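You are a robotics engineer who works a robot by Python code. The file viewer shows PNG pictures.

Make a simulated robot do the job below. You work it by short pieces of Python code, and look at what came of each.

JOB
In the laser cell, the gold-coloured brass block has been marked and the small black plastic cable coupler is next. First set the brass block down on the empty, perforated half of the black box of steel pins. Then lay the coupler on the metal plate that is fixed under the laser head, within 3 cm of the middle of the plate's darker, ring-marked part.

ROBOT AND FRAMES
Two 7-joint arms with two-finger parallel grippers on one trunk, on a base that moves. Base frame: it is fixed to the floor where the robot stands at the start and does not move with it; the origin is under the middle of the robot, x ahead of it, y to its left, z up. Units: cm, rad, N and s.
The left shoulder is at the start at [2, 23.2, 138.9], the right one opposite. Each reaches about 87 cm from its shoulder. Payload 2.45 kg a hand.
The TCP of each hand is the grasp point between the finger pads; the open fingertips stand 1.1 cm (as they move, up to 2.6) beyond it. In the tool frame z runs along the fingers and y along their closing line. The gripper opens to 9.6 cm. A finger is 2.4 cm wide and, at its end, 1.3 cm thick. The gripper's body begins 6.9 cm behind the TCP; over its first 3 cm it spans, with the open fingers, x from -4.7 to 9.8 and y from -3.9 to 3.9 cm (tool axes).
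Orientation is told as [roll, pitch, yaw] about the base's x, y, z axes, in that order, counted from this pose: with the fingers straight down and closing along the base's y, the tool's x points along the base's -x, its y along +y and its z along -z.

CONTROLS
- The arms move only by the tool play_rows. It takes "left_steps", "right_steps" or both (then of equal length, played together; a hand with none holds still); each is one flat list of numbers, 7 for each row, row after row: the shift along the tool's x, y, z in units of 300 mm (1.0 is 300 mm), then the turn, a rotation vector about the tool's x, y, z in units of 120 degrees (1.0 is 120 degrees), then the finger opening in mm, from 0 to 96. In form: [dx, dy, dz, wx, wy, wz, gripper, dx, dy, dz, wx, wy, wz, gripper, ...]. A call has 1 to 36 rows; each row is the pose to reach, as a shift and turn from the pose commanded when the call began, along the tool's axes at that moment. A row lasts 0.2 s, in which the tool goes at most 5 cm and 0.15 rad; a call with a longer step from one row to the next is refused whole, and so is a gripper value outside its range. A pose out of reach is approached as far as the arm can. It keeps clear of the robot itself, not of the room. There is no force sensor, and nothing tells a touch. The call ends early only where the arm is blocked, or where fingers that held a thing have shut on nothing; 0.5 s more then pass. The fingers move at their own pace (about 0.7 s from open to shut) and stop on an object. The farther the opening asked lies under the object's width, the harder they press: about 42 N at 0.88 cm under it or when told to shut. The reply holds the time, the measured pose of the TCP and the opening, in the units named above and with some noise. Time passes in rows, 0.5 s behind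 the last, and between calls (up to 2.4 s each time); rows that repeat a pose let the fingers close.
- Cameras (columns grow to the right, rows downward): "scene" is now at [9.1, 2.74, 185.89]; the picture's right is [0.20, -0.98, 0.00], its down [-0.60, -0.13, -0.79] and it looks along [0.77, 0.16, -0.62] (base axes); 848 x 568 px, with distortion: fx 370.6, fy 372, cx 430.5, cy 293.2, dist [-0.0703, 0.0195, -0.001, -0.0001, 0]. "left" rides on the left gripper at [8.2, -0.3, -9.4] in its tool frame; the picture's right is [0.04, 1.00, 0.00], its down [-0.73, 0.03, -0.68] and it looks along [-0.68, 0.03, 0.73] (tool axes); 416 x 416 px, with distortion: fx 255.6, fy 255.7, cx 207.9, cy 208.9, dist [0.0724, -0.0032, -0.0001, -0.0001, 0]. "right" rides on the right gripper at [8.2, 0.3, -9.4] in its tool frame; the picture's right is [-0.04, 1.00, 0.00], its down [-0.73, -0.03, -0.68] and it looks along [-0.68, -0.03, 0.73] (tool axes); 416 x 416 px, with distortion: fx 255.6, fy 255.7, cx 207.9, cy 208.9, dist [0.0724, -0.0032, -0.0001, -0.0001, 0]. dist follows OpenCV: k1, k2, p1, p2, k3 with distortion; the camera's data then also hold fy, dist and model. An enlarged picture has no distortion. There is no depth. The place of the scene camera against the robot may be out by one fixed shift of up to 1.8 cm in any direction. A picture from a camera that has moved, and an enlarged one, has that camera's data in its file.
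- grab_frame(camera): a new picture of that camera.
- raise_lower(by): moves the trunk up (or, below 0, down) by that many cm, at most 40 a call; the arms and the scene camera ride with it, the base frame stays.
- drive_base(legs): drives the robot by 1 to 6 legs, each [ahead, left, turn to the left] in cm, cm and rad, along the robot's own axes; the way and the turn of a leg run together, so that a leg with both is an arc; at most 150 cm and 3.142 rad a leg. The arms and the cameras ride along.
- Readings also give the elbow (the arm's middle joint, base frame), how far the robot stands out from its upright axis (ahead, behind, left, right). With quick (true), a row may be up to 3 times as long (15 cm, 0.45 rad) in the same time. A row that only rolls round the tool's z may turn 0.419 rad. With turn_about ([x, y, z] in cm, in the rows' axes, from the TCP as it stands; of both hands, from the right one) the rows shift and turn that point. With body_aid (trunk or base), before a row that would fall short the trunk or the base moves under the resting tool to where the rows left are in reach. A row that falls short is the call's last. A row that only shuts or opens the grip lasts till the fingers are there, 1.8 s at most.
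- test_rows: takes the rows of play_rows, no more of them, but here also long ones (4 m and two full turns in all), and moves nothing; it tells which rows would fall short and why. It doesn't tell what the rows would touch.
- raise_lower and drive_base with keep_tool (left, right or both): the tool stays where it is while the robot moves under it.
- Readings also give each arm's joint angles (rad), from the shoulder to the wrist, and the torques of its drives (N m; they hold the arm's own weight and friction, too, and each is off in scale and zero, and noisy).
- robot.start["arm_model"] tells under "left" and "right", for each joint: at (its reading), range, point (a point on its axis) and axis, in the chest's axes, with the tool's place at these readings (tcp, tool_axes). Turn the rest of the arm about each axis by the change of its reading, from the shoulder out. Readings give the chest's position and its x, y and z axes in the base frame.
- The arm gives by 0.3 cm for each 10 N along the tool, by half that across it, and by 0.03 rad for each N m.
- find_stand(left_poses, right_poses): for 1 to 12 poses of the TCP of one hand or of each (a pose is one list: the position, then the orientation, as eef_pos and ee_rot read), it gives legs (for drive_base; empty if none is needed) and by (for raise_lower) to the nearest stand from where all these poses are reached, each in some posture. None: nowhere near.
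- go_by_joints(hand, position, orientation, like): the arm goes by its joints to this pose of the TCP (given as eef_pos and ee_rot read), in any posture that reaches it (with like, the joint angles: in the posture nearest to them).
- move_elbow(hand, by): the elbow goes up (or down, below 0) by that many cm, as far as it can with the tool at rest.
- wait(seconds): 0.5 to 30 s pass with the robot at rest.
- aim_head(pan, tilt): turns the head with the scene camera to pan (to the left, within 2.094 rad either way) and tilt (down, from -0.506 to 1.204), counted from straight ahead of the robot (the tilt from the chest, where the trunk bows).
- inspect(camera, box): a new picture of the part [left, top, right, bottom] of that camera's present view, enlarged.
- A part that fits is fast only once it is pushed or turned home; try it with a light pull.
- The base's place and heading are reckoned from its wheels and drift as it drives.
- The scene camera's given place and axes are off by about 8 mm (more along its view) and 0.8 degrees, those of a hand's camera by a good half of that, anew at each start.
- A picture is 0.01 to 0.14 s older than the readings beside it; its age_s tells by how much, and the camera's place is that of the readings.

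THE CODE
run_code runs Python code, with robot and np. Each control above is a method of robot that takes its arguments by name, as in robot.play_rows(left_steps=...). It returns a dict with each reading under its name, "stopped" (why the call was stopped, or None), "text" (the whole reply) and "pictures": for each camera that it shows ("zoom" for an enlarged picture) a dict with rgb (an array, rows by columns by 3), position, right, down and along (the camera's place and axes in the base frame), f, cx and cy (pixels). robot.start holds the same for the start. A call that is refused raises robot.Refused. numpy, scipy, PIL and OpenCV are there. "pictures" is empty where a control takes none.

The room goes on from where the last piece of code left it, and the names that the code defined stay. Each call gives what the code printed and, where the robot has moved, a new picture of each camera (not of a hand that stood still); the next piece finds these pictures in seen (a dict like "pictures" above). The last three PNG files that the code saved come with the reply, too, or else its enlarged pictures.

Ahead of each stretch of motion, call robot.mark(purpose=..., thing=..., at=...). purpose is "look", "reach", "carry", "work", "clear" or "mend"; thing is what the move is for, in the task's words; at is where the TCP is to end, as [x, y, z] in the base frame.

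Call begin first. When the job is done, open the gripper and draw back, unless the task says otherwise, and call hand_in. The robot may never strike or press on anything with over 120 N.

Request:
begin()

```text
The code runs in /workdir/runs/start0.
t: 0.0
left_eef_pos: [37.14, 47.89, 118.96]
left_ee_rot: [0.0, 0.0, -0.001]
left_grip_width: 9.61
left_joint angles: [-0.318, 1.747, 0.225, 1.93, 1.693, -1.421, 0.4]
left_joint torques: [9.85, 14.2, 8.34, -0.08, -0.25, 0.13, 0.07]
left_elbow: [6.9, 56.69, 144.32]
right_eef_pos: [31.38, -1.05, 99.89]
right_ee_rot: [-0.001, 0.002, 0.0]
right_grip_width: 9.61
right_joint angles: [0.529, 0.26, -1.068, 2.007, 0.641, -1.977, 1.267]
right_joint torques: [11.5, -3.58, 5.35, 5.92, 0.06, -0.05, 0.06]
right_elbow: [20.2, -29.35, 110.36]
trunk travel left (down, up): [-55.5, 1.1]
robot x, y, heading: [0.04, -0.08, 0.002]
stands out: [42.3, 27.5, 64.4, 36.2]
chest position: [0.37, 0.33, 138.65]
chest axes: [[1.0, 0.0, -0.0022], [0.0, 1.0, -0.0028], [0.0022, 0.0028, 1.0]]
head pan, tilt: [0.206, 0.663]
at 0 s; pictures: scene, right, left
```

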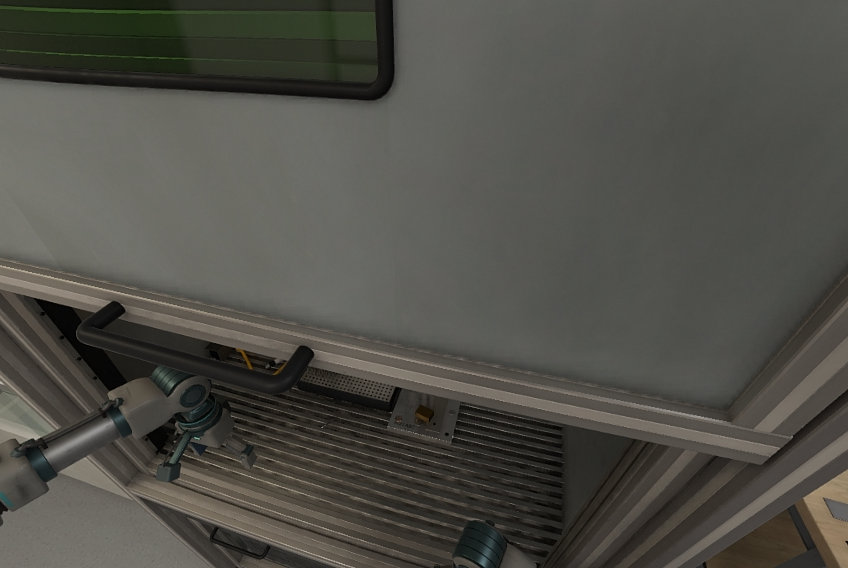

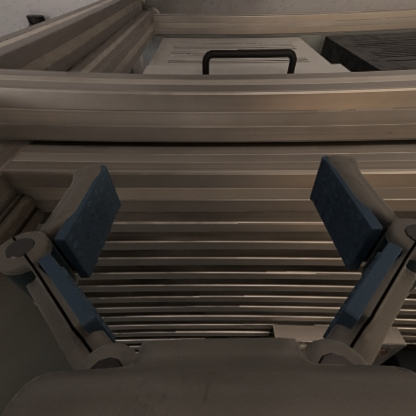

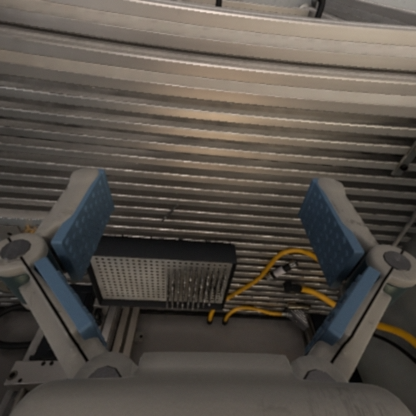

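```python
print(robot.start.keys())
for k,v in robot.start['pictures'].items():
    print(k,{a:b for a,b in v.items() if a!='rgb'})
print(robot.start['arm_model'])
from PIL import Image
def save(p,name):
    Image.fromarray(np.asarray(p['rgb']).astype(np.uint8)).save(name)
z1=robot.inspect(camera='scene',box=[280,330,500,480])['pictures']['zoom']
z2=robot.inspect(camera='left',box=[0,180,210,390])['pictures']['zoom']
z3=robot.inspect(camera='left',box=[200,180,410,390])['pictures']['zoom']
print({a:b for a,b in z1.items() if a!='rgb'}, z1['rgb'].shape)
```

```text
dict_keys(['stopped', 'text', 't', 'left_eef_pos', 'left_ee_rot', 'left_grip_width', 'left_joint angles', 'left_joint torques', 'left_elbow', 'right_eef_pos', 'right_ee_rot', 'right_grip_width', 'right_joint angles', 'right_joint torques', 'right_elbow', 'trunk travel left (down, up)', 'robot x, y, heading', 'stands out', 'chest position', 'chest axes', 'head pan, tilt', 'pictures', 'arm_model'])
scene {'position': array([  9.1 ,   2.74, 185.89]), 'right': array([ 0.2048, -0.9788,  0.0022]), 'down': array([-0.6042, -0.1282, -0.7865]), 'along': array([ 0.7701,  0.1597, -0.6176]), 'f': 370.6, 'cx': 430.5, 'cy': 293.2, 'fy': 372.0, 'dist': array([-0.0703,  0.0195, -0.001 , -0.0001,  0.    ]), 'model': 'radial', 'age_s': 0.023}
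right {'position': array([ 22.97,  -0.73, 109.13]), 'right': array([4.070e-02, 9.992e-01, 2.000e-04]), 'down': array([ 0.7327, -0.0299,  0.6799]), 'along': array([ 0.6793, -0.0276, -0.7333]), 'f': 255.6, 'cx': 207.9, 'cy': 208.9, 'fy': 255.7, 'dist': array([ 0.0724, -0.0032, -0.0001, -0.0001,  0.    ]), 'model': 'radial', 'age_s': 0.049}
left {'position': array([ 29.18,  47.61, 128.47]), 'right': array([-0.0414,  0.9992, -0.003 ]), 'down': array([0.7336, 0.0324, 0.6788]), 'along': array([ 0.6783,  0.0259, -0.7343]), 'f': 255.6, 'cx': 207.9, 'cy': 208.9, 'fy': 255.7, 'dist': array([ 0.0724, -0.0032, -0.0001, -0.0001,  0.    ]), 'model': 'radial', 'age_s': 0.045}
{'left': {'at': [-0.31817, 1.74742, 0.22585, 1.93121, 1.69262, -1.42157, 0.39951], 'range': [[-1.15192, 2.96706], [-0.40143, 2.56563], [-2.56563, 2.56563], [0.03491, 2.51327], [-2.86234, 2.86234], [-2.00713, 2.00713], [-3.00197, 3.00197]], 'point': [[1.65, 15.76, 0.17], [1.65, 22.85, 0.19], [2.21, 32.98, 1.94], [6.54, 56.5, 5.73], [17.01, 55.38, 4.63], [36.65, 47.11, 1.46], [36.67, 47.14, -4.04]], 'axis': [[0.0, -1.0, -0.0028], [0.9506, 0.0009, -0.3104], [-0.0545, -0.984, -0.1697], [-0.0848, 0.1739, -0.9811], [-0.9118, 0.3835, 0.1469], [-0.3885, -0.9214, -0.0059], [-0.004, -0.0047, 1.0]], 'slides': [False, False, False, False, False, False, False], 'tcp': [36.73, 47.21, -19.2], 'tool_axes': [[-1.0, -0.0005, -0.004], [-0.0005, 1.0, 0.0047], [0.004, 0.0047, -1.0]]}, 'right': {'at': [0.52849, 0.25953, -1.06727, 2.00748, 0.64019, -1.97763, 1.26711], 'range': [[-1.15192, 2.96706], [-0.40143, 2.56563], [-2.56563, 2.56563], [0.03491, 2.51327], [-2.86234, 2.86234], [-2.00713, 2.00713], [-3.00197, 3.00197]], 'point': [[1.65, -16.53, 0.08], [1.65, -23.62, 0.06], [6.69, -26.24, -8.53], [20.06, -29.78, -28.41], [24.86, -20.52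, -26.58], [30.74, -1.68, -17.94], [30.76, -1.66, -23.44]], 'axis': [[0.0, -1.0, -0.0028], [-0.8623, 0.0014, -0.5064], [0.4894, -0.2543, -0.8341], [0.6926, -0.4678, 0.549], [0.2731, 0.8746, 0.4007], [0.9542, -0.299, 0.0022], [0.0037, 0.0046, -1.0]], 'slides': [False, False, False, False, False, False, False], 'tcp': [30.82, -1.59, -38.6], 'tool_axes': [[-1.0, 0.0, -0.0037], [-0.0001, 1.0, 0.0046], [0.0037, 0.0046, -1.0]]}}
{'position': array([  9.1 ,   2.74, 185.89]), 'right': array([ 0.2048, -0.9788,  0.0022]), 'down': array([-0.6042, -0.1282, -0.7865]), 'along': array([ 0.7701,  0.1597, -0.6176]), 'f': 1367.9, 'cx': 578.6, 'cy': -135.8, 'age_s': 0.023} (572, 848, 3)
at 0 s; pictures: 002_zoom.png, 003_zoom.png, 004_zoom.png
```

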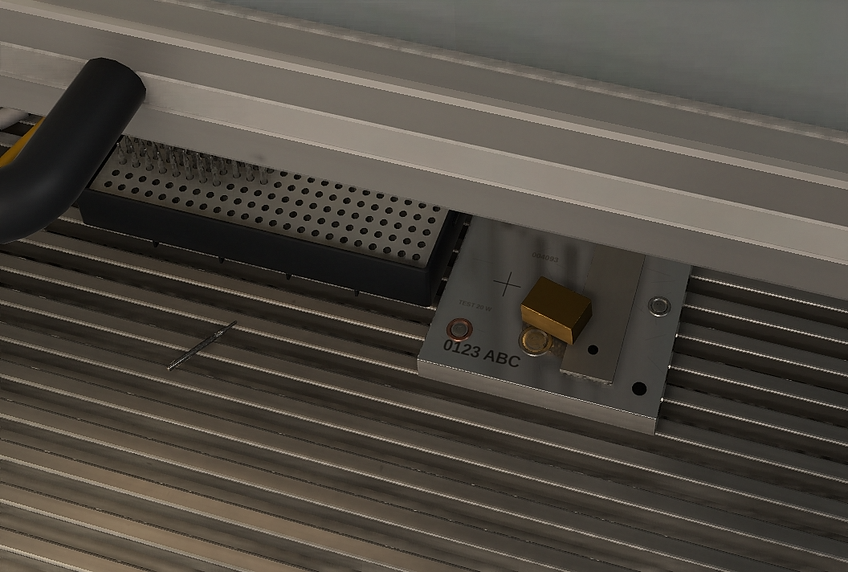

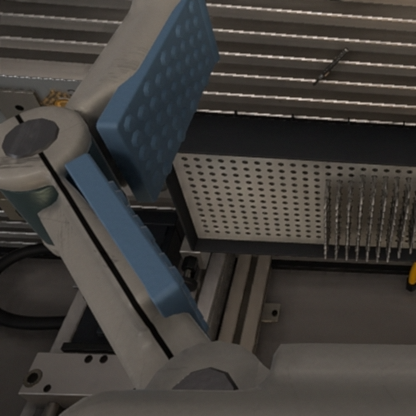

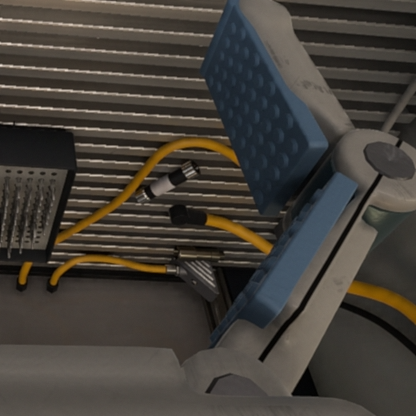

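```python
z4=robot.inspect(camera='left',box=[250,235,330,315])['pictures']['zoom']
z5=robot.inspect(camera='scene',box=[180,310,330,410])['pictures']['zoom']
z6=robot.inspect(camera='scene',box=[370,370,480,455])['pictures']['zoom']
```

```text
at 0 s; pictures: 005_zoom.png, 006_zoom.png, 007_zoom.png
```

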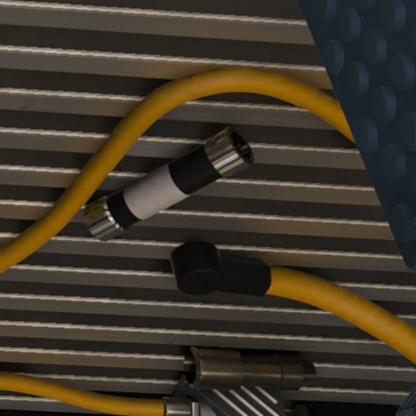

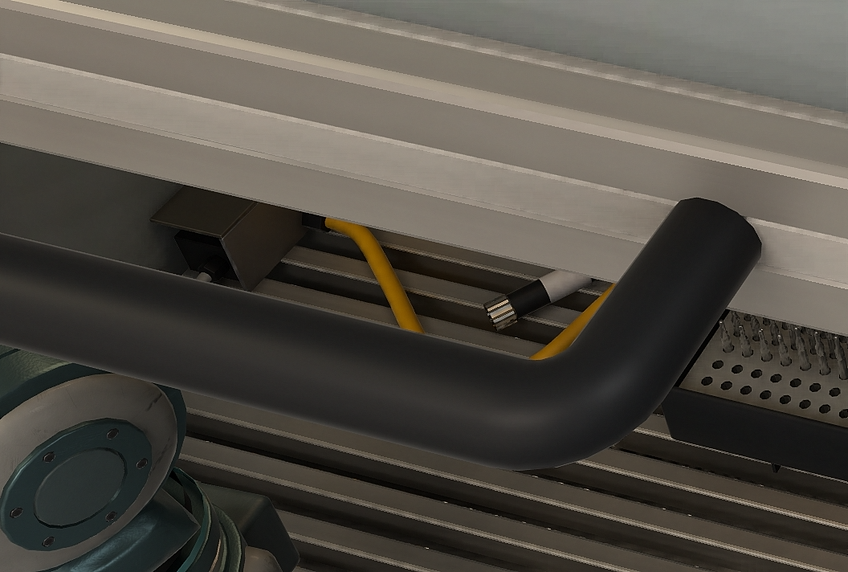

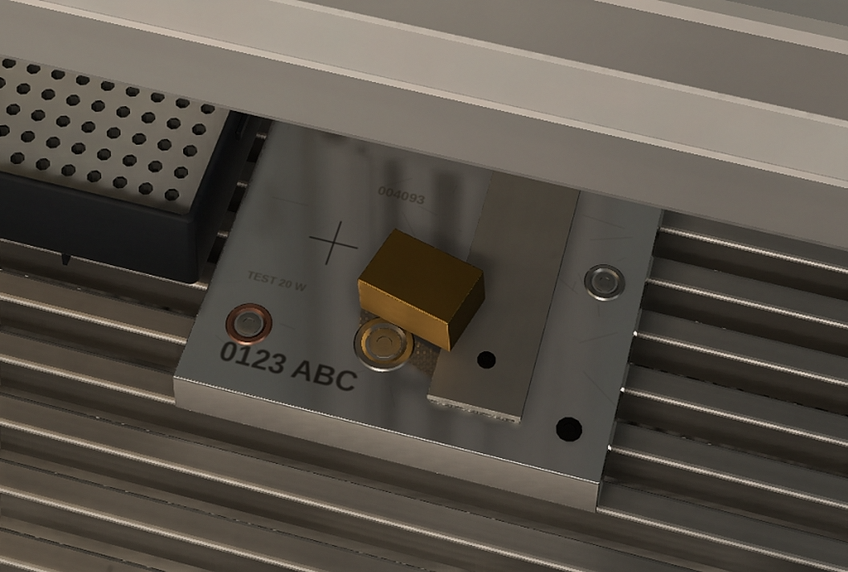

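```python
import cv2
from scipy.spatial.transform import Rotation as Rot
np.set_printoptions(precision=2,suppress=True)
def ray(p,u,v):
    f=p['f'];fy=p.get('fy',f)
    if 'dist' in p:
        K=np.array([[f,0,p['cx']],[0,fy,p['cy']],[0,0,1.]])
        x,y=cv2.undistortPoints(np.array([[[u,v]]],float),K,np.array(p['dist'],float))[0,0]
    else:
        x=(u-p['cx'])/f;y=(v-p['cy'])/fy
    d=x*np.array(p['right'])+y*np.array(p['down'])+np.array(p['along'])
    return np.array(p['position'],float),d/np.linalg.norm(d)
def tri(*obs):
    A=np.zeros((3,3));b=np.zeros(3);rs=[]
    for p,u,v in obs:
        o,d=ray(p,u,v);M=np.eye(3)-np.outer(d,d);A+=M;b+=M@o;rs.append((o,M))
    X=np.linalg.solve(A,b)
    return X,[round(float(np.linalg.norm(M@(X-o))),2) for o,M in rs]
def onz(p,u,v,z):
    o,d=ray(p,u,v);return o+d*(z-o[2])/d[2]
def onx(p,u,v,x):
    o,d=ray(p,u,v);return o+d*(x-o[0])/d[0]
def proj(p,X):
    X=np.array(X,float)-p['position']
    c=np.array([X@p['right'],X@p['down'],X@p['along']])
    f=p['f'];fy=p.get('fy',f)
    K=np.array([[f,0,p['cx']],[0,fy,p['cy']],[0,0,1.]])
    return cv2.projectPoints(c[None],np.zeros(3),np.zeros(3),K,np.array(p.get('dist',np.zeros(5)),float))[0][0,0]
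print('coupler end',tri((z4,232,150),(z5,500,312)))
print('scratch',tri((z1,235,323),(z2,315,83)),tri((z1,168,368),(z2,348,50)))
print('scratch',tri((z1,235,323),(z2,348,50)))
print('box front right corner (plate)',tri((z1,425,266),(z2,178,154)))
S0=robot.start['pictures']
for z in (78,80,82):
    print(z,onz(z6,420,275,z),onz(z6,175,376,z),onz(z6,598,483,z))
```

```text
coupler end (array([72.18, 67.19, 97.83]), [0.52, 0.52])
scratch (array([62.57, 40.31, 95.31]), [0.47, 0.47]) (array([57.9 , 43.46, 95.79]), [0.57, 0.57])
scratch (array([66.11, 42.82, 87.86]), [0.33, 0.33])
box front right corner (plate) (array([68.84, 27.27, 98.37]), [0.97, 0.97])
78 [80.23 19.5  78.  ] [72.18 30.03 78.  ] [70.92  8.8  78.  ]
80 [78.91 19.19 80.  ] [71.02 29.52 80.  ] [69.78  8.69 80.  ]
82 [77.6  18.88 82.  ] [69.85 29.02 82.  ] [68.63  8.58 82.  ]
at 0 s; pictures: none, as the robot has not moved
```

```python
z7=robot.inspect(camera='scene',box=[0,280,424,568])['pictures']['zoom']
z8=robot.inspect(camera='scene',box=[424,280,848,568])['pictures']['zoom']
a=np.hstack([cv2.resize(np.asarray(S0[k]['rgb']),None,fx=2,fy=2,interpolation=cv2.INTER_CUBIC) for k in ('right','left')])
def bright(a,g=0.65): return (255*(np.asarray(a)/255.)**g).astype(np.uint8)
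Image.fromarray(bright(z7['rgb'])).save('a.png');Image.fromarray(bright(z8['rgb'])).save('b.png');Image.fromarray(bright(a)).save('c.png')
```

```text
at 0 s; pictures: a.png, b.png, c.png
```

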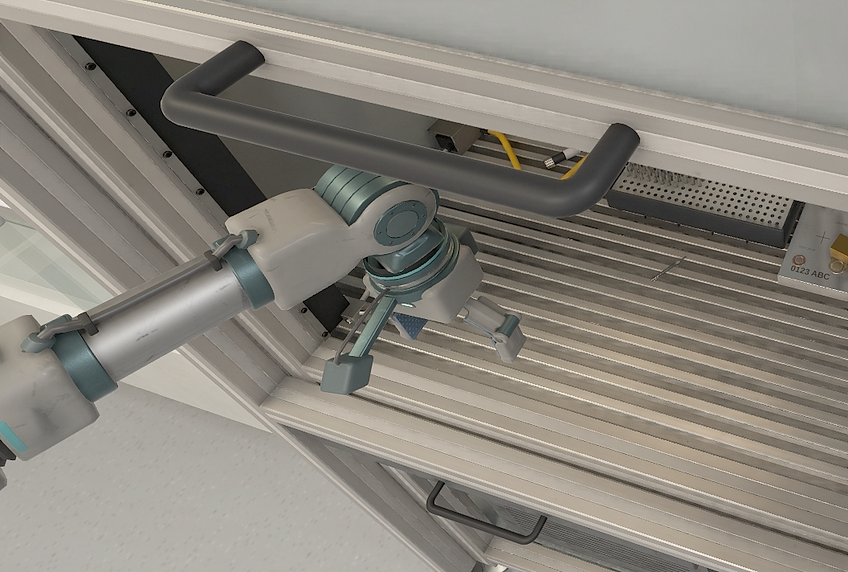

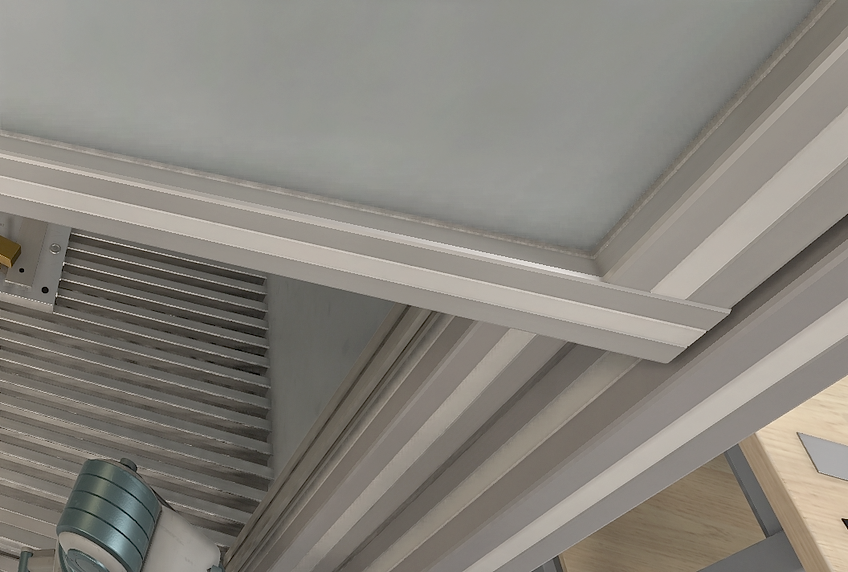

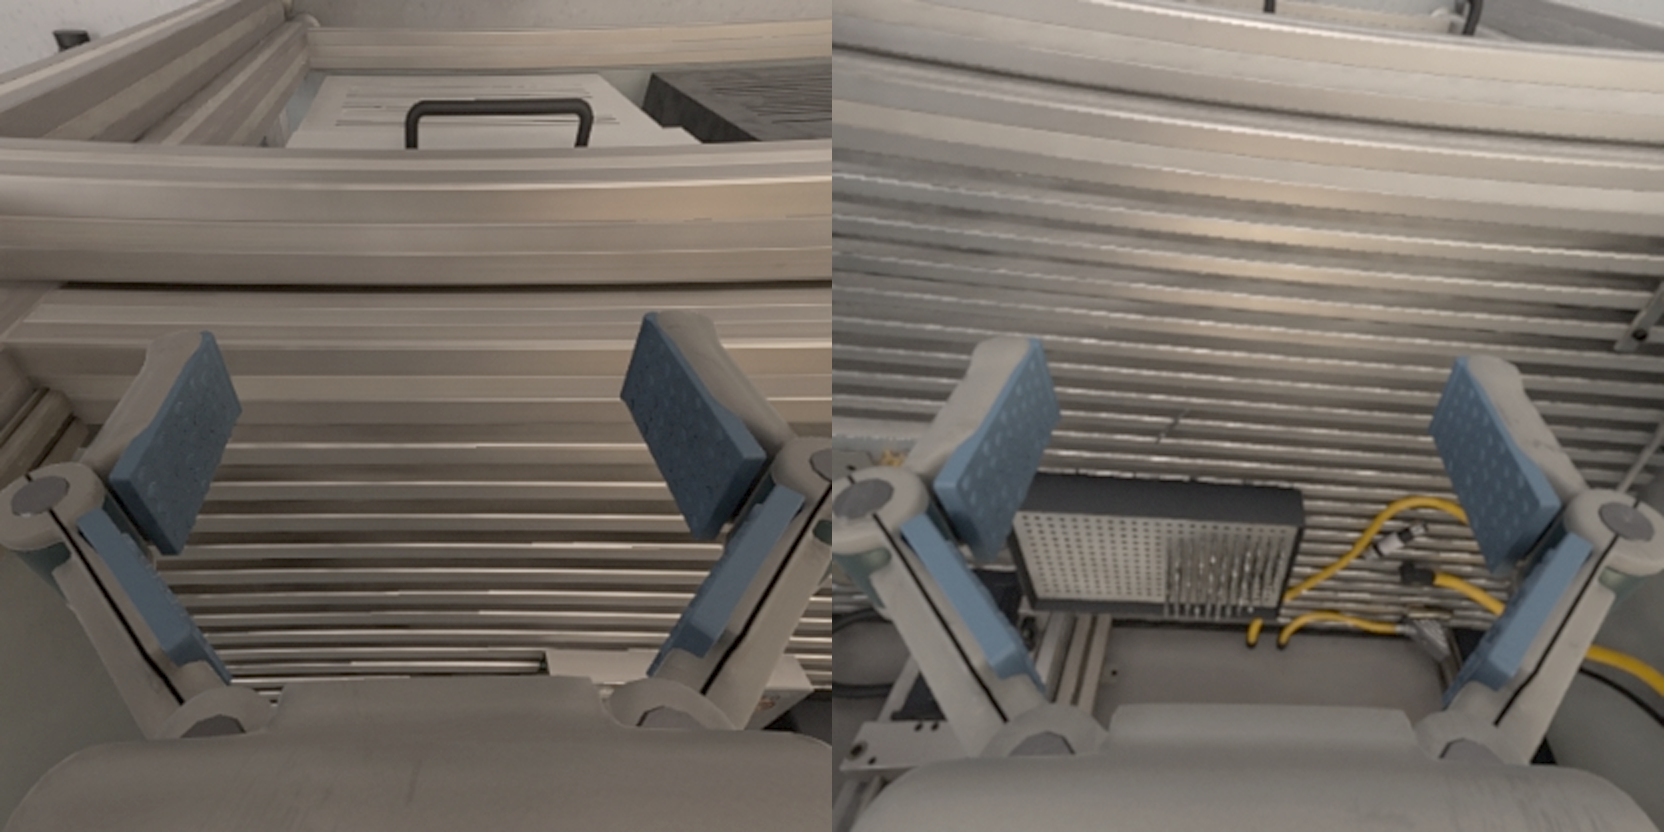

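```python
R0,L0,C0=S0['right'],S0['left'],S0['scene']
print('plate FR bottom',tri((R0,273.5,325),(z6,598,510)))
print('plate FR top',tri((R0,275.5,336),(z6,598,483)))
print('plate FL top',tri((R0,403,340),(z6,175,376)))
# sill edges in x-z
def xz(p,u,v):
    o,d=ray(p,u,v);return o[[0,2]],d[[0,2]]
def isect(a,b):
    t=np.linalg.solve(np.array([a[1],-b[1]]).T,b[0]-a[0]);return a[0]+t[0]*a[1]
print('gap line',isect(xz(R0,208,143),xz(L0,208,58)))
print('front edge',isect(xz(R0,208,74),xz(L0,208,10)),isect(xz(R0,208,92),xz(L0,208,14)))
for z in (93,95,97):
    print(z,onz(z7,262,405,z),onz(z7,600,550,z),onz(z7,290,378,z),onz(z8,268,290,z),onz(z8,268,470,z))
for x in (27,29,31,33):
    print(x,'door bottom',onx(z8,300,281,x),onx(z8,672,362,x),'handle root',onx(z7,622,135,x),onx(z7,250,52,x))
```

```text
plate FR bottom (array([61.35,  7.51, 92.83]), [0.28, 0.28])
plate FR top (array([61.74,  7.6 , 94.17]), [0.3, 0.3])
plate FL top (array([63.29, 25.66, 93.75]), [0.49, 0.49])
gap line [41.22 75.42]
front edge [36.17 61.39] [35.65 71.37]
93 [32.22 85.24 93.  ] [27.07 35.53 93.  ] [35.81 84.58 93.  ] [ 71.16 -22.41  93.  ] [ 46.82 -20.59  93.  ]
95 [31.72 83.46 95.  ] [26.68 34.83 95.  ] [35.24 82.82 95.  ] [ 69.82 -21.87  95.  ] [ 46.01 -20.08  95.  ]
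97 [31.22 81.69 97.  ] [26.3  34.12 97.  ] [34.66 81.05 97.  ] [ 68.48 -21.33  97.  ] [ 45.2  -19.58  97.  ]
27 door bottom [ 27.    -5.55 160.13] [ 27.   -19.54 159.21] handle root [ 27.    16.81 163.85] [ 27.    34.86 165.33]
29 door bottom [ 29.    -6.48 157.25] [ 29.   -22.03 156.23] handle root [ 29.    18.39 161.39] [ 29.    38.45 163.03]
31 door bottom [ 31.    -7.41 154.37] [ 31.   -24.52 153.25] handle root [ 31.    19.96 158.93] [ 31.    42.04 160.74]
33 door bottom [ 33.    -8.33 151.49] [ 33.   -27.01 150.27] handle root [ 33.    21.53 156.46] [ 33.    45.63 158.44]
at 0 s; pictures: none, as the robot has not moved
```

```python
for z in (94,95):
    a=onz(z4,240,147,z);b=onz(z4,92,223,z);print('coupler',a,b,np.linalg.norm(a-b),np.degrees(np.arctan2(*(a-b)[[1,0]])), onz(z5,490,316,z))
print('cable',[onz(z4,u,v,93.5)[:2] for u,v in [(0,260),(60,215),(110,155),(170,97),(240,80),(340,115)]])
print('plug',[onz(z4,u,v,94)[:2] for u,v in [(195,265),(265,278),(415,335)]])
for z in (96.5,97):print('block',[onz(z6,u,v,z) for u,v in [(396,229),(484,271),(448,321),(359,279)]])
print('box corner',tri((z1,432,268),(z2,176,152)),tri((z1,84,189),(L0,233,263)))
for z in (96,97,98):print('box',[onz(z2,u,v,z) for u,v in [(178,154),(197,238),(325,243),(325,163)]],onz(z1,425,266,z))
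def R_from(zdir,ydir):
    z=np.array(zdir,float);z/=np.linalg.norm(z);y=np.array(ydir,float);y-=z*(y@z);y/=np.linalg.norm(y)
    return np.column_stack([np.cross(y,z),y,z])
RD=np.diag([-1.,1,-1])
def rpy2R(r): return Rot.from_euler('xyz',r).as_matrix()@RD
def R2rpy(R): return Rot.from_matrix(R@RD).as_euler('xyz')
for P in ([68,17,96],[76,66,94]):
  for th in (0,20,35,50):
    for s in (1,-1):
        t=np.radians(th);R=R_from([np.sin(t),0,-np.cos(t)],[0,s,0])
        r=robot.find_stand(left_poses=[list(P)+list(R2rpy(R))])
        print(P,th,s,r['text'] if r else None)
```

```text
coupler [76.72 69.25 94.  ] [82.88 64.05 94.  ] 8.069300315271903 139.84615827528518 [74.85 71.07 94.  ]
coupler [75.34 68.63 95.  ] [81.32 63.57 95.  ] 7.835203990488835 139.84615827528526 [74.13 70.33 95.  ]
cable [array([87.08, 60.48]), array([83.06, 62.67]), array([78.25, 64.01]), array([74.03, 65.67]), array([72.77, 68.3 ]), array([74.93, 73.19])]
plug [array([86.26, 69.7 ]), array([87.28, 73.38]), array([92.41, 82.63])]
block [array([70.04, 18.13, 96.5 ]), array([68.78, 14.02, 96.5 ]), array([66.13, 15.01, 96.5 ]), array([67.32, 19.1 , 96.5 ])]
block [array([69.7 , 18.05, 97.  ]), array([68.45, 13.96, 97.  ]), array([65.81, 14.95, 97.  ]), array([66.99, 19.01, 97.  ])]
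box corner (array([69.13, 26.85, 97.9 ]), [1.0, 1.0]) (array([ 67.21,  53.56, 101.29]), [0.05, 0.05])
box [array([73.47, 25.78, 96.  ]), array([90.75, 23.71, 96.  ]), array([91.27, 39.59, 96.  ]), array([74.33, 40.72, 96.  ])] [69.42 27.3  96.  ]
box [array([72.11, 26.45, 97.  ]), array([88.86, 24.44, 97.  ]), array([89.35, 39.83, 97.  ]), array([72.94, 40.93, 97.  ])] [68.75 27.03 97.  ]
box [array([70.74, 27.12, 98.  ]), array([86.96, 25.18, 98.  ]), array([87.44, 40.08, 98.  ]), array([71.55, 41.14, 98.  ])] [68.08 26.76 98.  ]
[68, 17, 96] 0 1 legs: [[0.0, 0.0, -0.524]]
by: -30.0
[68, 17, 96] 0 -1 legs: [[0.0, 0.0, -0.524]]
by: -30.0
[68, 17, 96] 20 1 legs: [[0.0, 0.0, -0.262]]
by: -20.0
[68, 17, 96] 20 -1 legs: [[0.0, 0.0, -0.262]]
by: -20.0
[68, 17, 96] 35 1 legs: []
by: -30.0
[68, 17, 96] 35 -1 legs: []
by: -30.0
[68, 17, 96] 50 1 legs: []
by: -20.0
[68, 17, 96] 50 -1 legs: []
by: -20.0
[76, 66, 94] 0 1 legs: [[7.5, 45.0, 0.0], [0.0, 0.0, -1.571]]
by: -10.0
[76, 66, 94] 0 -1 legs: [[7.5, 45.0, 0.0], [0.0, 0.0, -1.571]]
by: -10.0
[76, 66, 94] 20 1 legs: [[0.0, 45.0, 0.0], [0.0, 0.0, -0.524]]
by: -30.0
[76, 66, 94] 20 -1 legs: [[0.0, 45.0, 0.0], [0.0, 0.0, -0.524]]
by: -30.0
[76, 66, 94] 35 1 legs: [[7.5, 30.0, 0.0]]
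by: -30.0
[76, 66, 94] 35 -1 legs: [[7.5, 30.0, 0.0]]
by: -30.0
[76, 66, 94] 50 1 legs: [[7.5, 22.5, 0.0]]
by: -30.0
[76, 66, 94] 50 -1 legs: [[7.5, 22.5, 0.0]]
by: -30.0
at 0 s; pictures: scene
```

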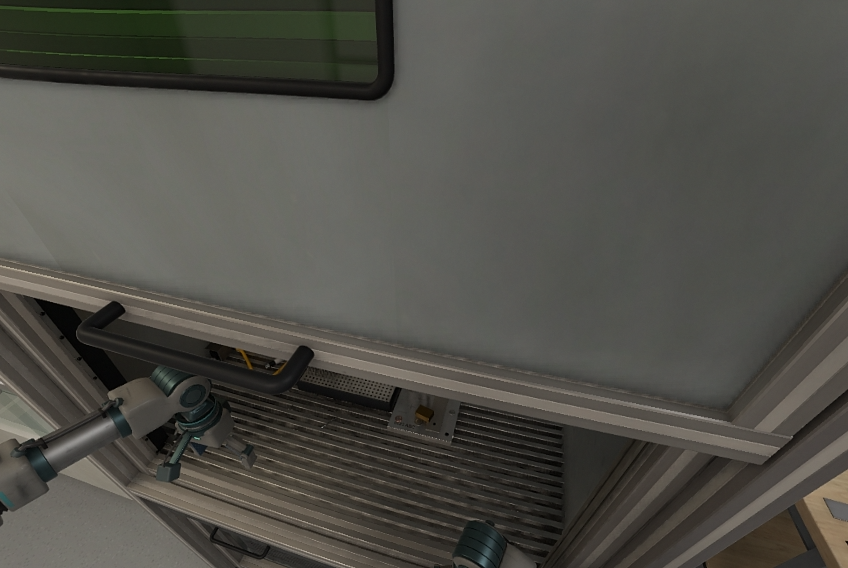

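```python
z9=robot.inspect(camera='scene',box=[110,370,330,568])['pictures']['zoom']
def draw(p,pts,name,g=0.7,lines=(),sc=1):
    im=bright(p['rgb'],g).copy()
    if sc!=1: im=cv2.resize(im,None,fx=sc,fy=sc,interpolation=cv2.INTER_CUBIC)
    for i,X in enumerate(pts):
        u,v=(proj(p,X)+.5)*sc-.5
        cv2.circle(im,(int(round(u)),int(round(v))),3,(255,0,0),1);cv2.putText(im,str(i),(int(u)+4,int(v)-4),0,0.4,(255,255,0),1)
    for L in lines:
        q=np.array([(proj(p,X)+.5)*sc-.5 for X in L]).round().astype(np.int32);cv2.polylines(im,[q],False,(0,255,0),1)
    Image.fromarray(im).save(name)
T=np.array(robot.start['left_eef_pos'])
draw(z9,[T,T+[0,-4.8,-1.1],T+[0,4.8,-1.1],L0['position'],T+[0,0,20.66]],'a.png',lines=[[[28.4+y*0.104,y,93] for y in range(0,90,5)]])
```

```text
at 0 s; pictures: a.png
```

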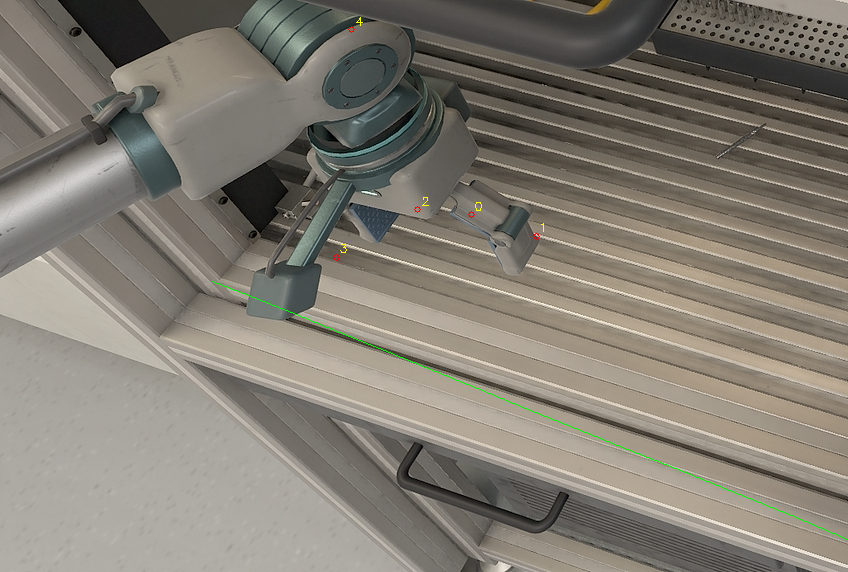

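```python
z10=robot.inspect(camera='left',box=[0,200,70,270])['pictures']['zoom']
z11=robot.inspect(camera='right',box=[260,260,416,416])['pictures']['zoom']
z12=robot.inspect(camera='scene',box=[150,400,270,490])['pictures']['zoom']
draw(z10,[],'a.png',sc=2);draw(z11,[],'b.png',sc=2);draw(z12,[T+[1.2,-4.8,-1.1],T+[-1.2,-4.8,-1.1],T+[1.2,4.8,-1.1],T+[-1.2,4.8,-1.1],L0['position']],'c.png')
```

```text
at 0 s; pictures: a.png, b.png, c.png
```

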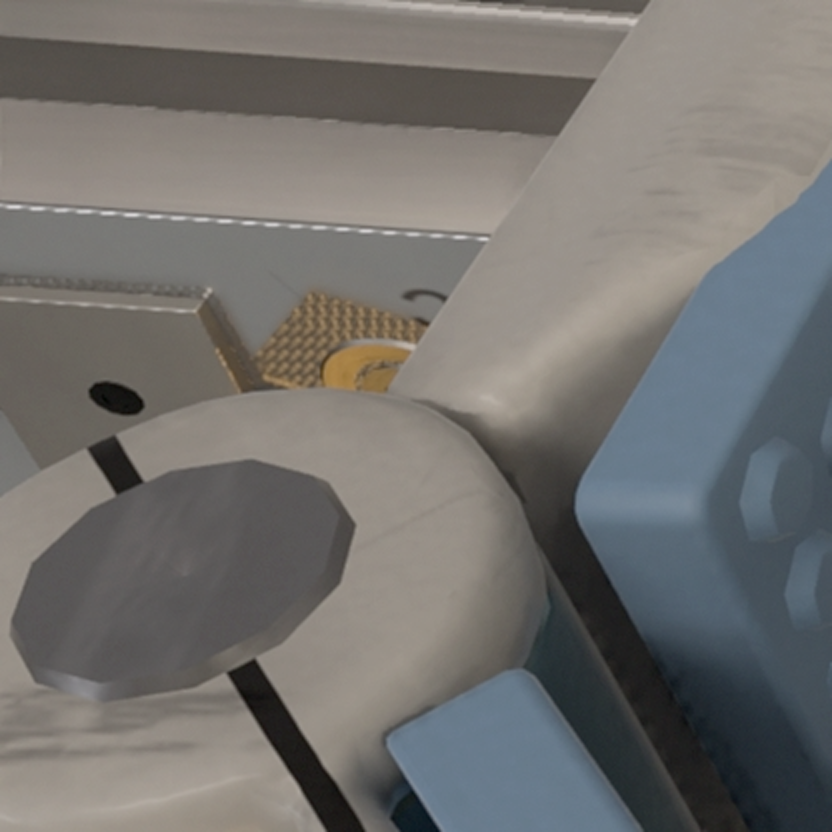

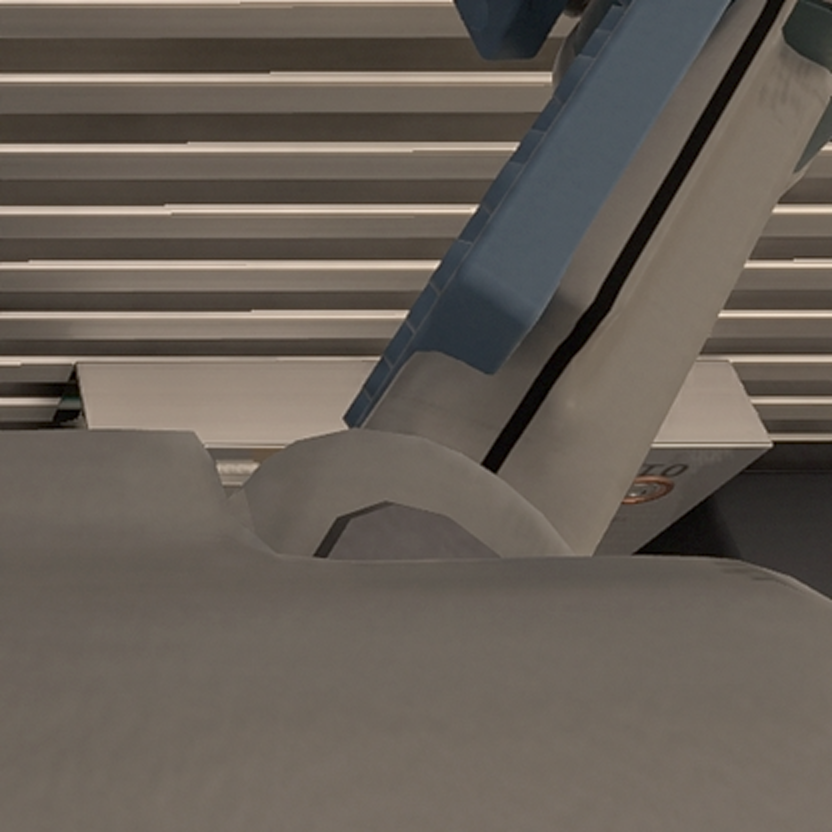

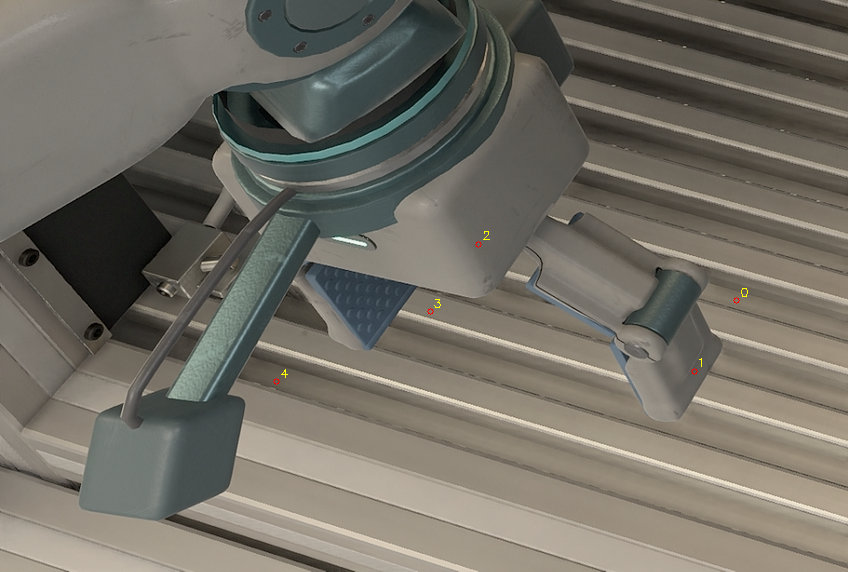

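```python
from scipy.optimize import least_squares
def corr(p,e):
    q=dict(p);B=np.column_stack([p['right'],p['down'],p['along']])
    q['position']=np.array(p['position'])+B@e[:3]+(e[6:9] if len(e)>6 else 0)
    B2=B@Rot.from_rotvec(np.radians(e[3:6])).as_matrix()
    q['right'],q['down'],q['along']=B2.T
    return q
def angres(q,u,v,X):
    o,d=ray(q,u,v);w=X-o;w/=np.linalg.norm(w);return np.cross(d,w)
def BA(pts,known,extra=None,sig=0.0015):
    names=list(pts);X0=[tri(*[(p,u,v) for c,p,u,v in pts[n]])[0] if len(pts[n])>1 else onz(*pts[n][0][1:],93) for n in names]
    pri=np.array([.4,.4,.7,.5,.5,.5,.9,.9,.9]+[.25,.25,.4,.3,.3,.3]*2)
    def un(x): return {'scene':x[:9],'left':x[9:15],'right':x[15:21]},dict(zip(names,x[21:].reshape(-1,3)))
    def f(x):
        E,P=un(x);r=[x[:21]/pri]
        for n in names:
            for c,p,u,v in pts[n]: r.append(angres(corr(p,E[c]),u,v,P[n].copy())/sig)
        for c,p,u,v,X,s in known: r.append(angres(corr(p,E[c]),u,v,np.array(X,float))/s)
        if extra: r.append(np.array(extra(E,P)))
        return np.concatenate(r)
    s=least_squares(f,np.concatenate([np.zeros(21),np.ravel(X0)]),loss='soft_l1',f_scale=2)
    E,P=un(s.x)
    for k in E:print(k,E[k])
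    for n in names: print(n,P[n],[round(float(np.linalg.norm(angres(corr(p,E[c]),u,v,P[n].copy()))*1000),1) for c,p,u,v in pts[n]])
    return E,P
PT={'plFRb':[('right',z11,38,181),('scene',z6,598,510)],
'plFLt':[('right',z11,386,222.5),('scene',z6,175,376)],
'plFLb':[('right',z11,364.5,180.5),('scene',z6,176,403)],
'copper':[('right',z11,319,245),('scene',z6,248.5,323)],
'hole':[('left',z10,58,199),('scene',z6,486.5,359.5)],
'stripFL':[('left',z10,98,155),('scene',z6,427,399)],
'scrF':[('left',z2,315,83),('scene',z1,235,323)],
'scrN':[('left',z2,348,50),('scene',z1,168,368)],
'cpl':[('left',z4,240,147),('scene',z5,490,317)]}
KN=[('scene',z12,370,349,T+[-1.1,4.8,-1.1],0.003)]
def ex(E,P): return [(P['scrF'][2]-P['plFRb'][2])/.1,(P['scrN'][2]-P['plFRb'][2])/.1,(P['plFLb'][2]-P['plFRb'][2])/.1]
E,P=BA(PT,KN,ex)
```

```text
scene [ 0.01 -0.05  0.61  0.15  0.45 -0.23  1.01  0.15 -0.36]
left [ 0.14 -0.26 -0.28  0.24  0.25  0.14]
right [-0.13  0.21  0.07 -0.18 -0.12  0.28]
plFRb [63.17  7.13 92.45] [0.2, 0.4]
plFLt [64.02 25.11 94.67] [0.3, 0.6]
plFLb [64.14 25.2  92.43] [0.4, 0.4]
copper [67.03 22.78 94.71] [0.1, 0.3]
hole [67.11 12.57 95.18] [0.2, 0.4]
stripFL [65.04 14.66 95.09] [0.5, 0.9]
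scrF [65.39 40.23 92.45] [0.0, 0.1]
scrN [60.89 43.62 92.46] [0.4, 0.9]
cpl [76.38 69.73 93.77] [0.5, 1.0]
at 0 s; pictures: none, as the robot has not moved
```

```python
robot.mark(purpose='look',thing='floor in front of the laser cell',at=list(T))
r=robot.aim_head(pan=0.5,tilt=1.2);print(r['text'])
C1=robot.grab_frame(camera='scene')['pictures']['scene']
q=corr(C1,E['scene'])
draw(q,[[0,0,0],[27.5,0,0],[27.5,27.5,0],[0,27.5,0],[27.5,55,0],[0,55,0]],'a.png',sc=1.5)
```

```text
t: 1.4
left_eef_pos: [37.14, 47.87, 118.97]
left_ee_rot: [-0.002, 0.002, -0.001]
left_grip_width: 9.61
left_joint angles: [-0.319, 1.749, 0.227, 1.93, 1.695, -1.421, 0.4]
left_joint torques: [9.77, 14.08, 8.16, -0.2, -0.3, 0.11, 0.05]
left_elbow: [6.9, 56.69, 144.32]
right_eef_pos: [31.41, -1.06, 99.86]
right_ee_rot: [-0.001, 0.002, 0.0]
right_grip_width: 9.61
right_joint angles: [0.529, 0.26, -1.066, 2.005, 0.641, -1.977, 1.265]
right_joint torques: [11.69, -3.3, 4.72, 6.44, 0.13, -0.05, 0.06]
right_elbow: [20.34, -29.4, 110.2]
trunk travel left (down, up): [-55.5, 1.1]
robot x, y, heading: [0.04, -0.08, 0.002]
stands out: [42.3, 27.5, 64.4, 36.1]
chest position: [0.37, 0.33, 138.65]
chest axes: [[1.0, 0.0, -0.0023], [0.0, 1.0, -0.0028], [0.0023, 0.0028, 1.0]]
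head pan, tilt: [0.497, 1.199]
at 1 s; pictures: scene, a.png
```

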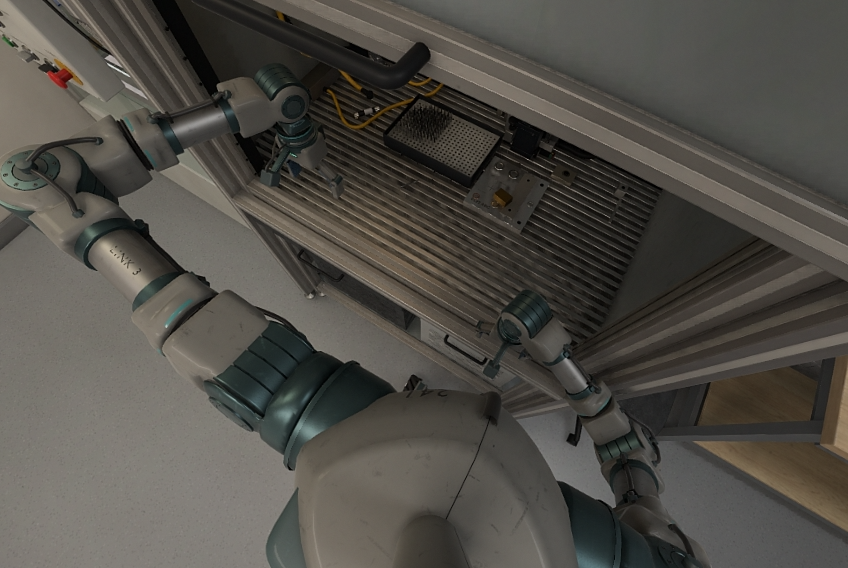

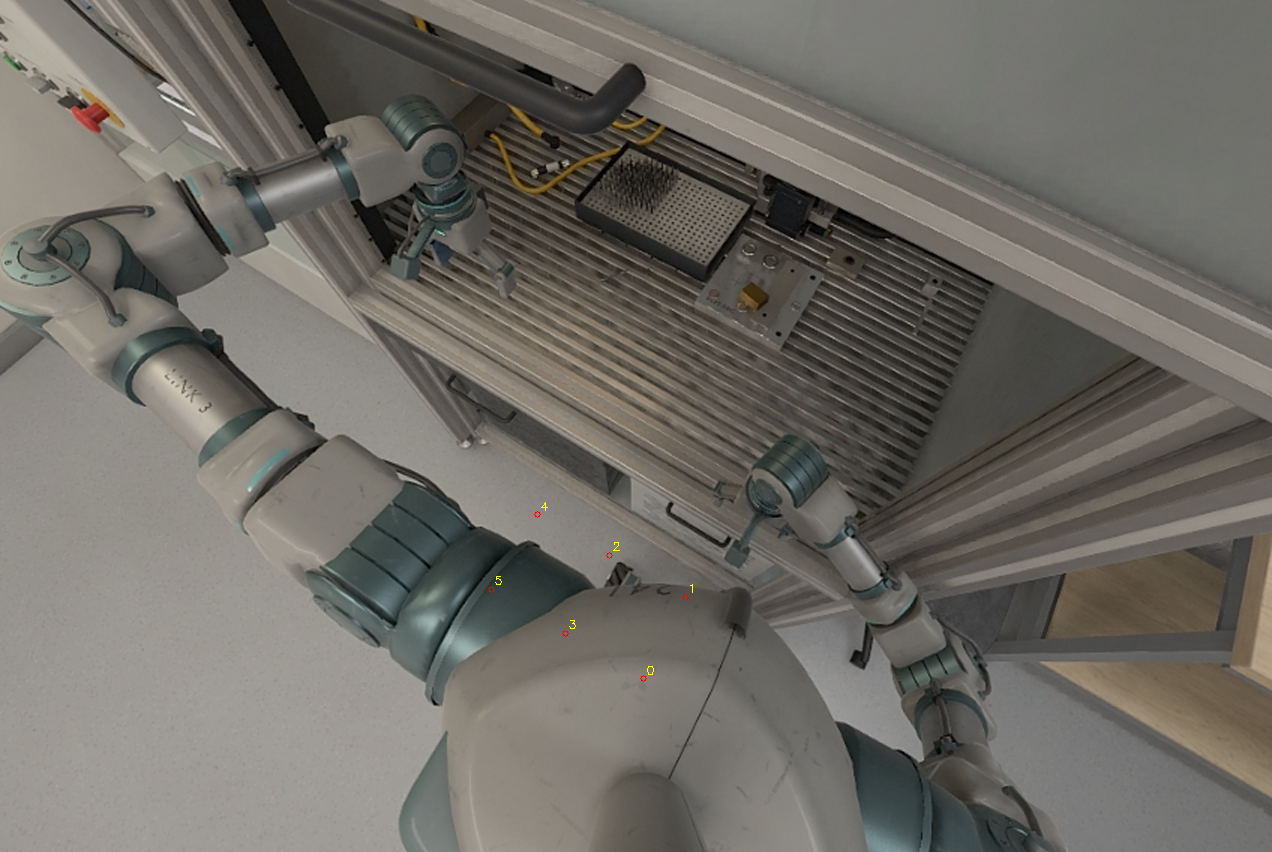

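```python
print({a:b for a,b in C1.items() if a!='rgb'})
y1=robot.inspect(camera='scene',box=[440,140,590,240])['pictures']['zoom']
y2=robot.inspect(camera='scene',box=[365,88,515,188])['pictures']['zoom']
y3=robot.inspect(camera='scene',box=[295,45,436,140])['pictures']['zoom']
y4=robot.inspect(camera='scene',box=[0,0,300,200])['pictures']['zoom']
y5=robot.inspect(camera='scene',box=[270,230,570,430])['pictures']['zoom']
draw(y1,[],'a.png',sc=1.5);draw(y2,[],'b.png',sc=1.5);draw(y3,[],'c.png',sc=1.5)
```

```text
{'position': array([  4.28,   3.67, 181.09]), 'right': array([ 0.48, -0.88,  0.  ]), 'down': array([-0.82, -0.45, -0.36]), 'along': array([ 0.32,  0.17, -0.93]), 'f': 370.6, 'cx': 430.5, 'cy': 293.2, 'fy': 372.0, 'dist': array([-0.07,  0.02, -0.  , -0.  ,  0.  ]), 'model': 'radial', 'age_s': 0.045}
at 1 s; pictures: a.png, b.png, c.png
```

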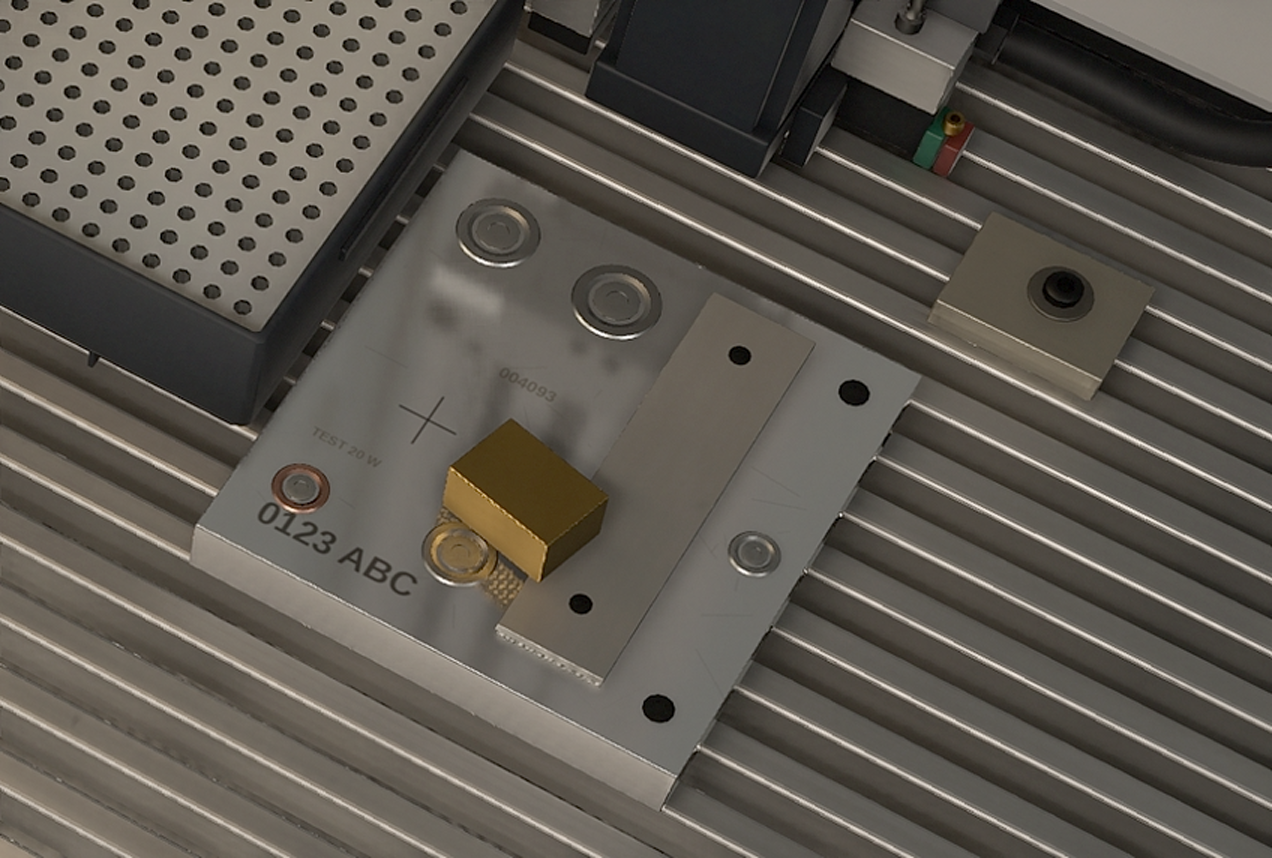

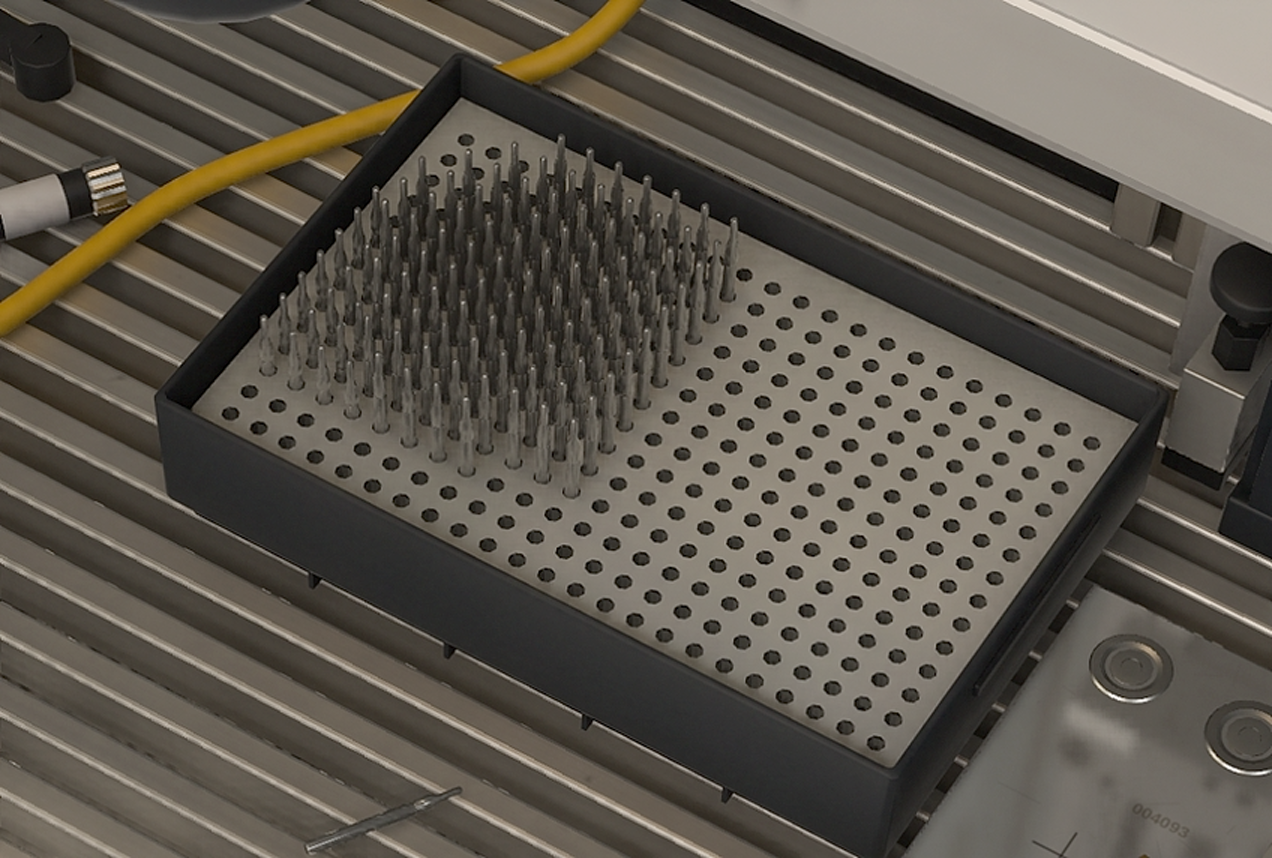

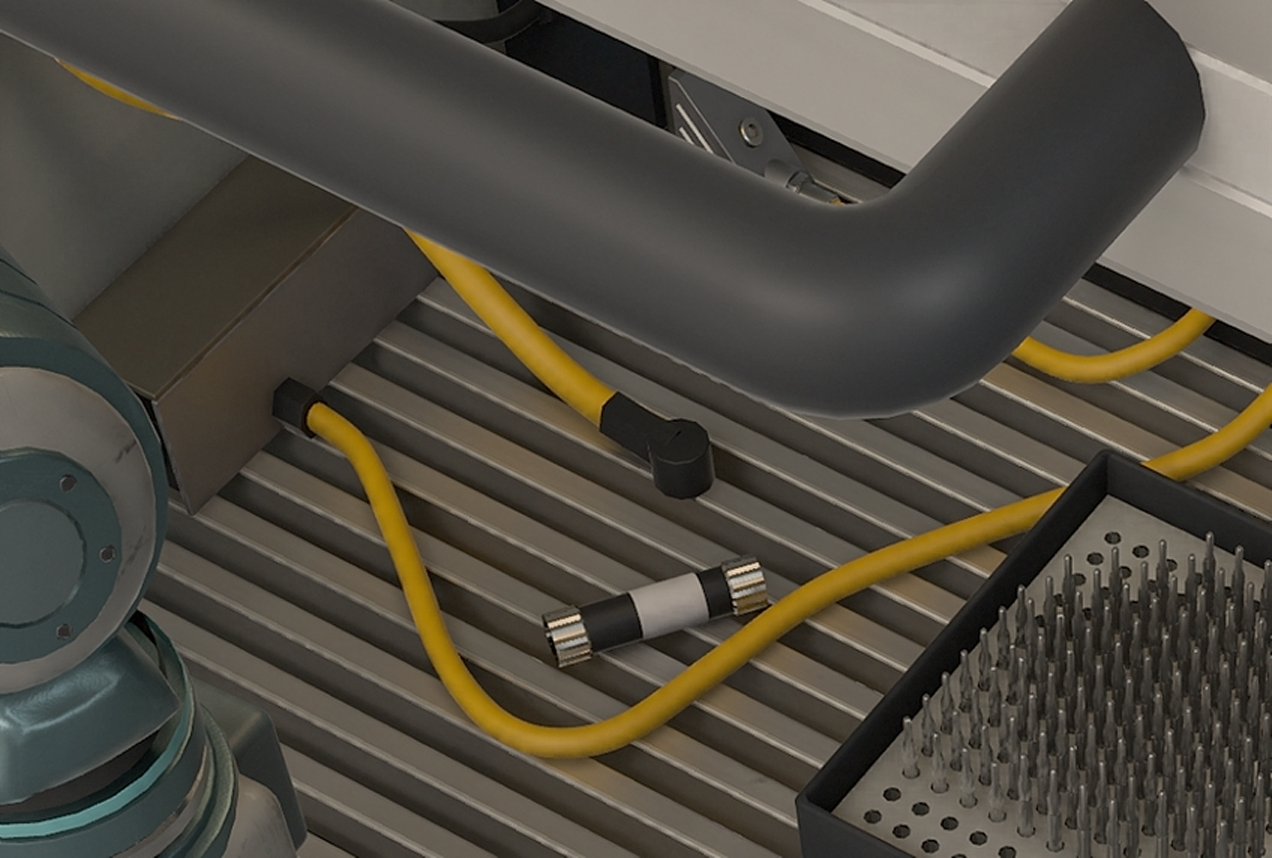

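```python
draw(y4,[],'a.png');draw(y5,[],'b.png')
```

```text
at 1 s; pictures: a.png, b.png
```

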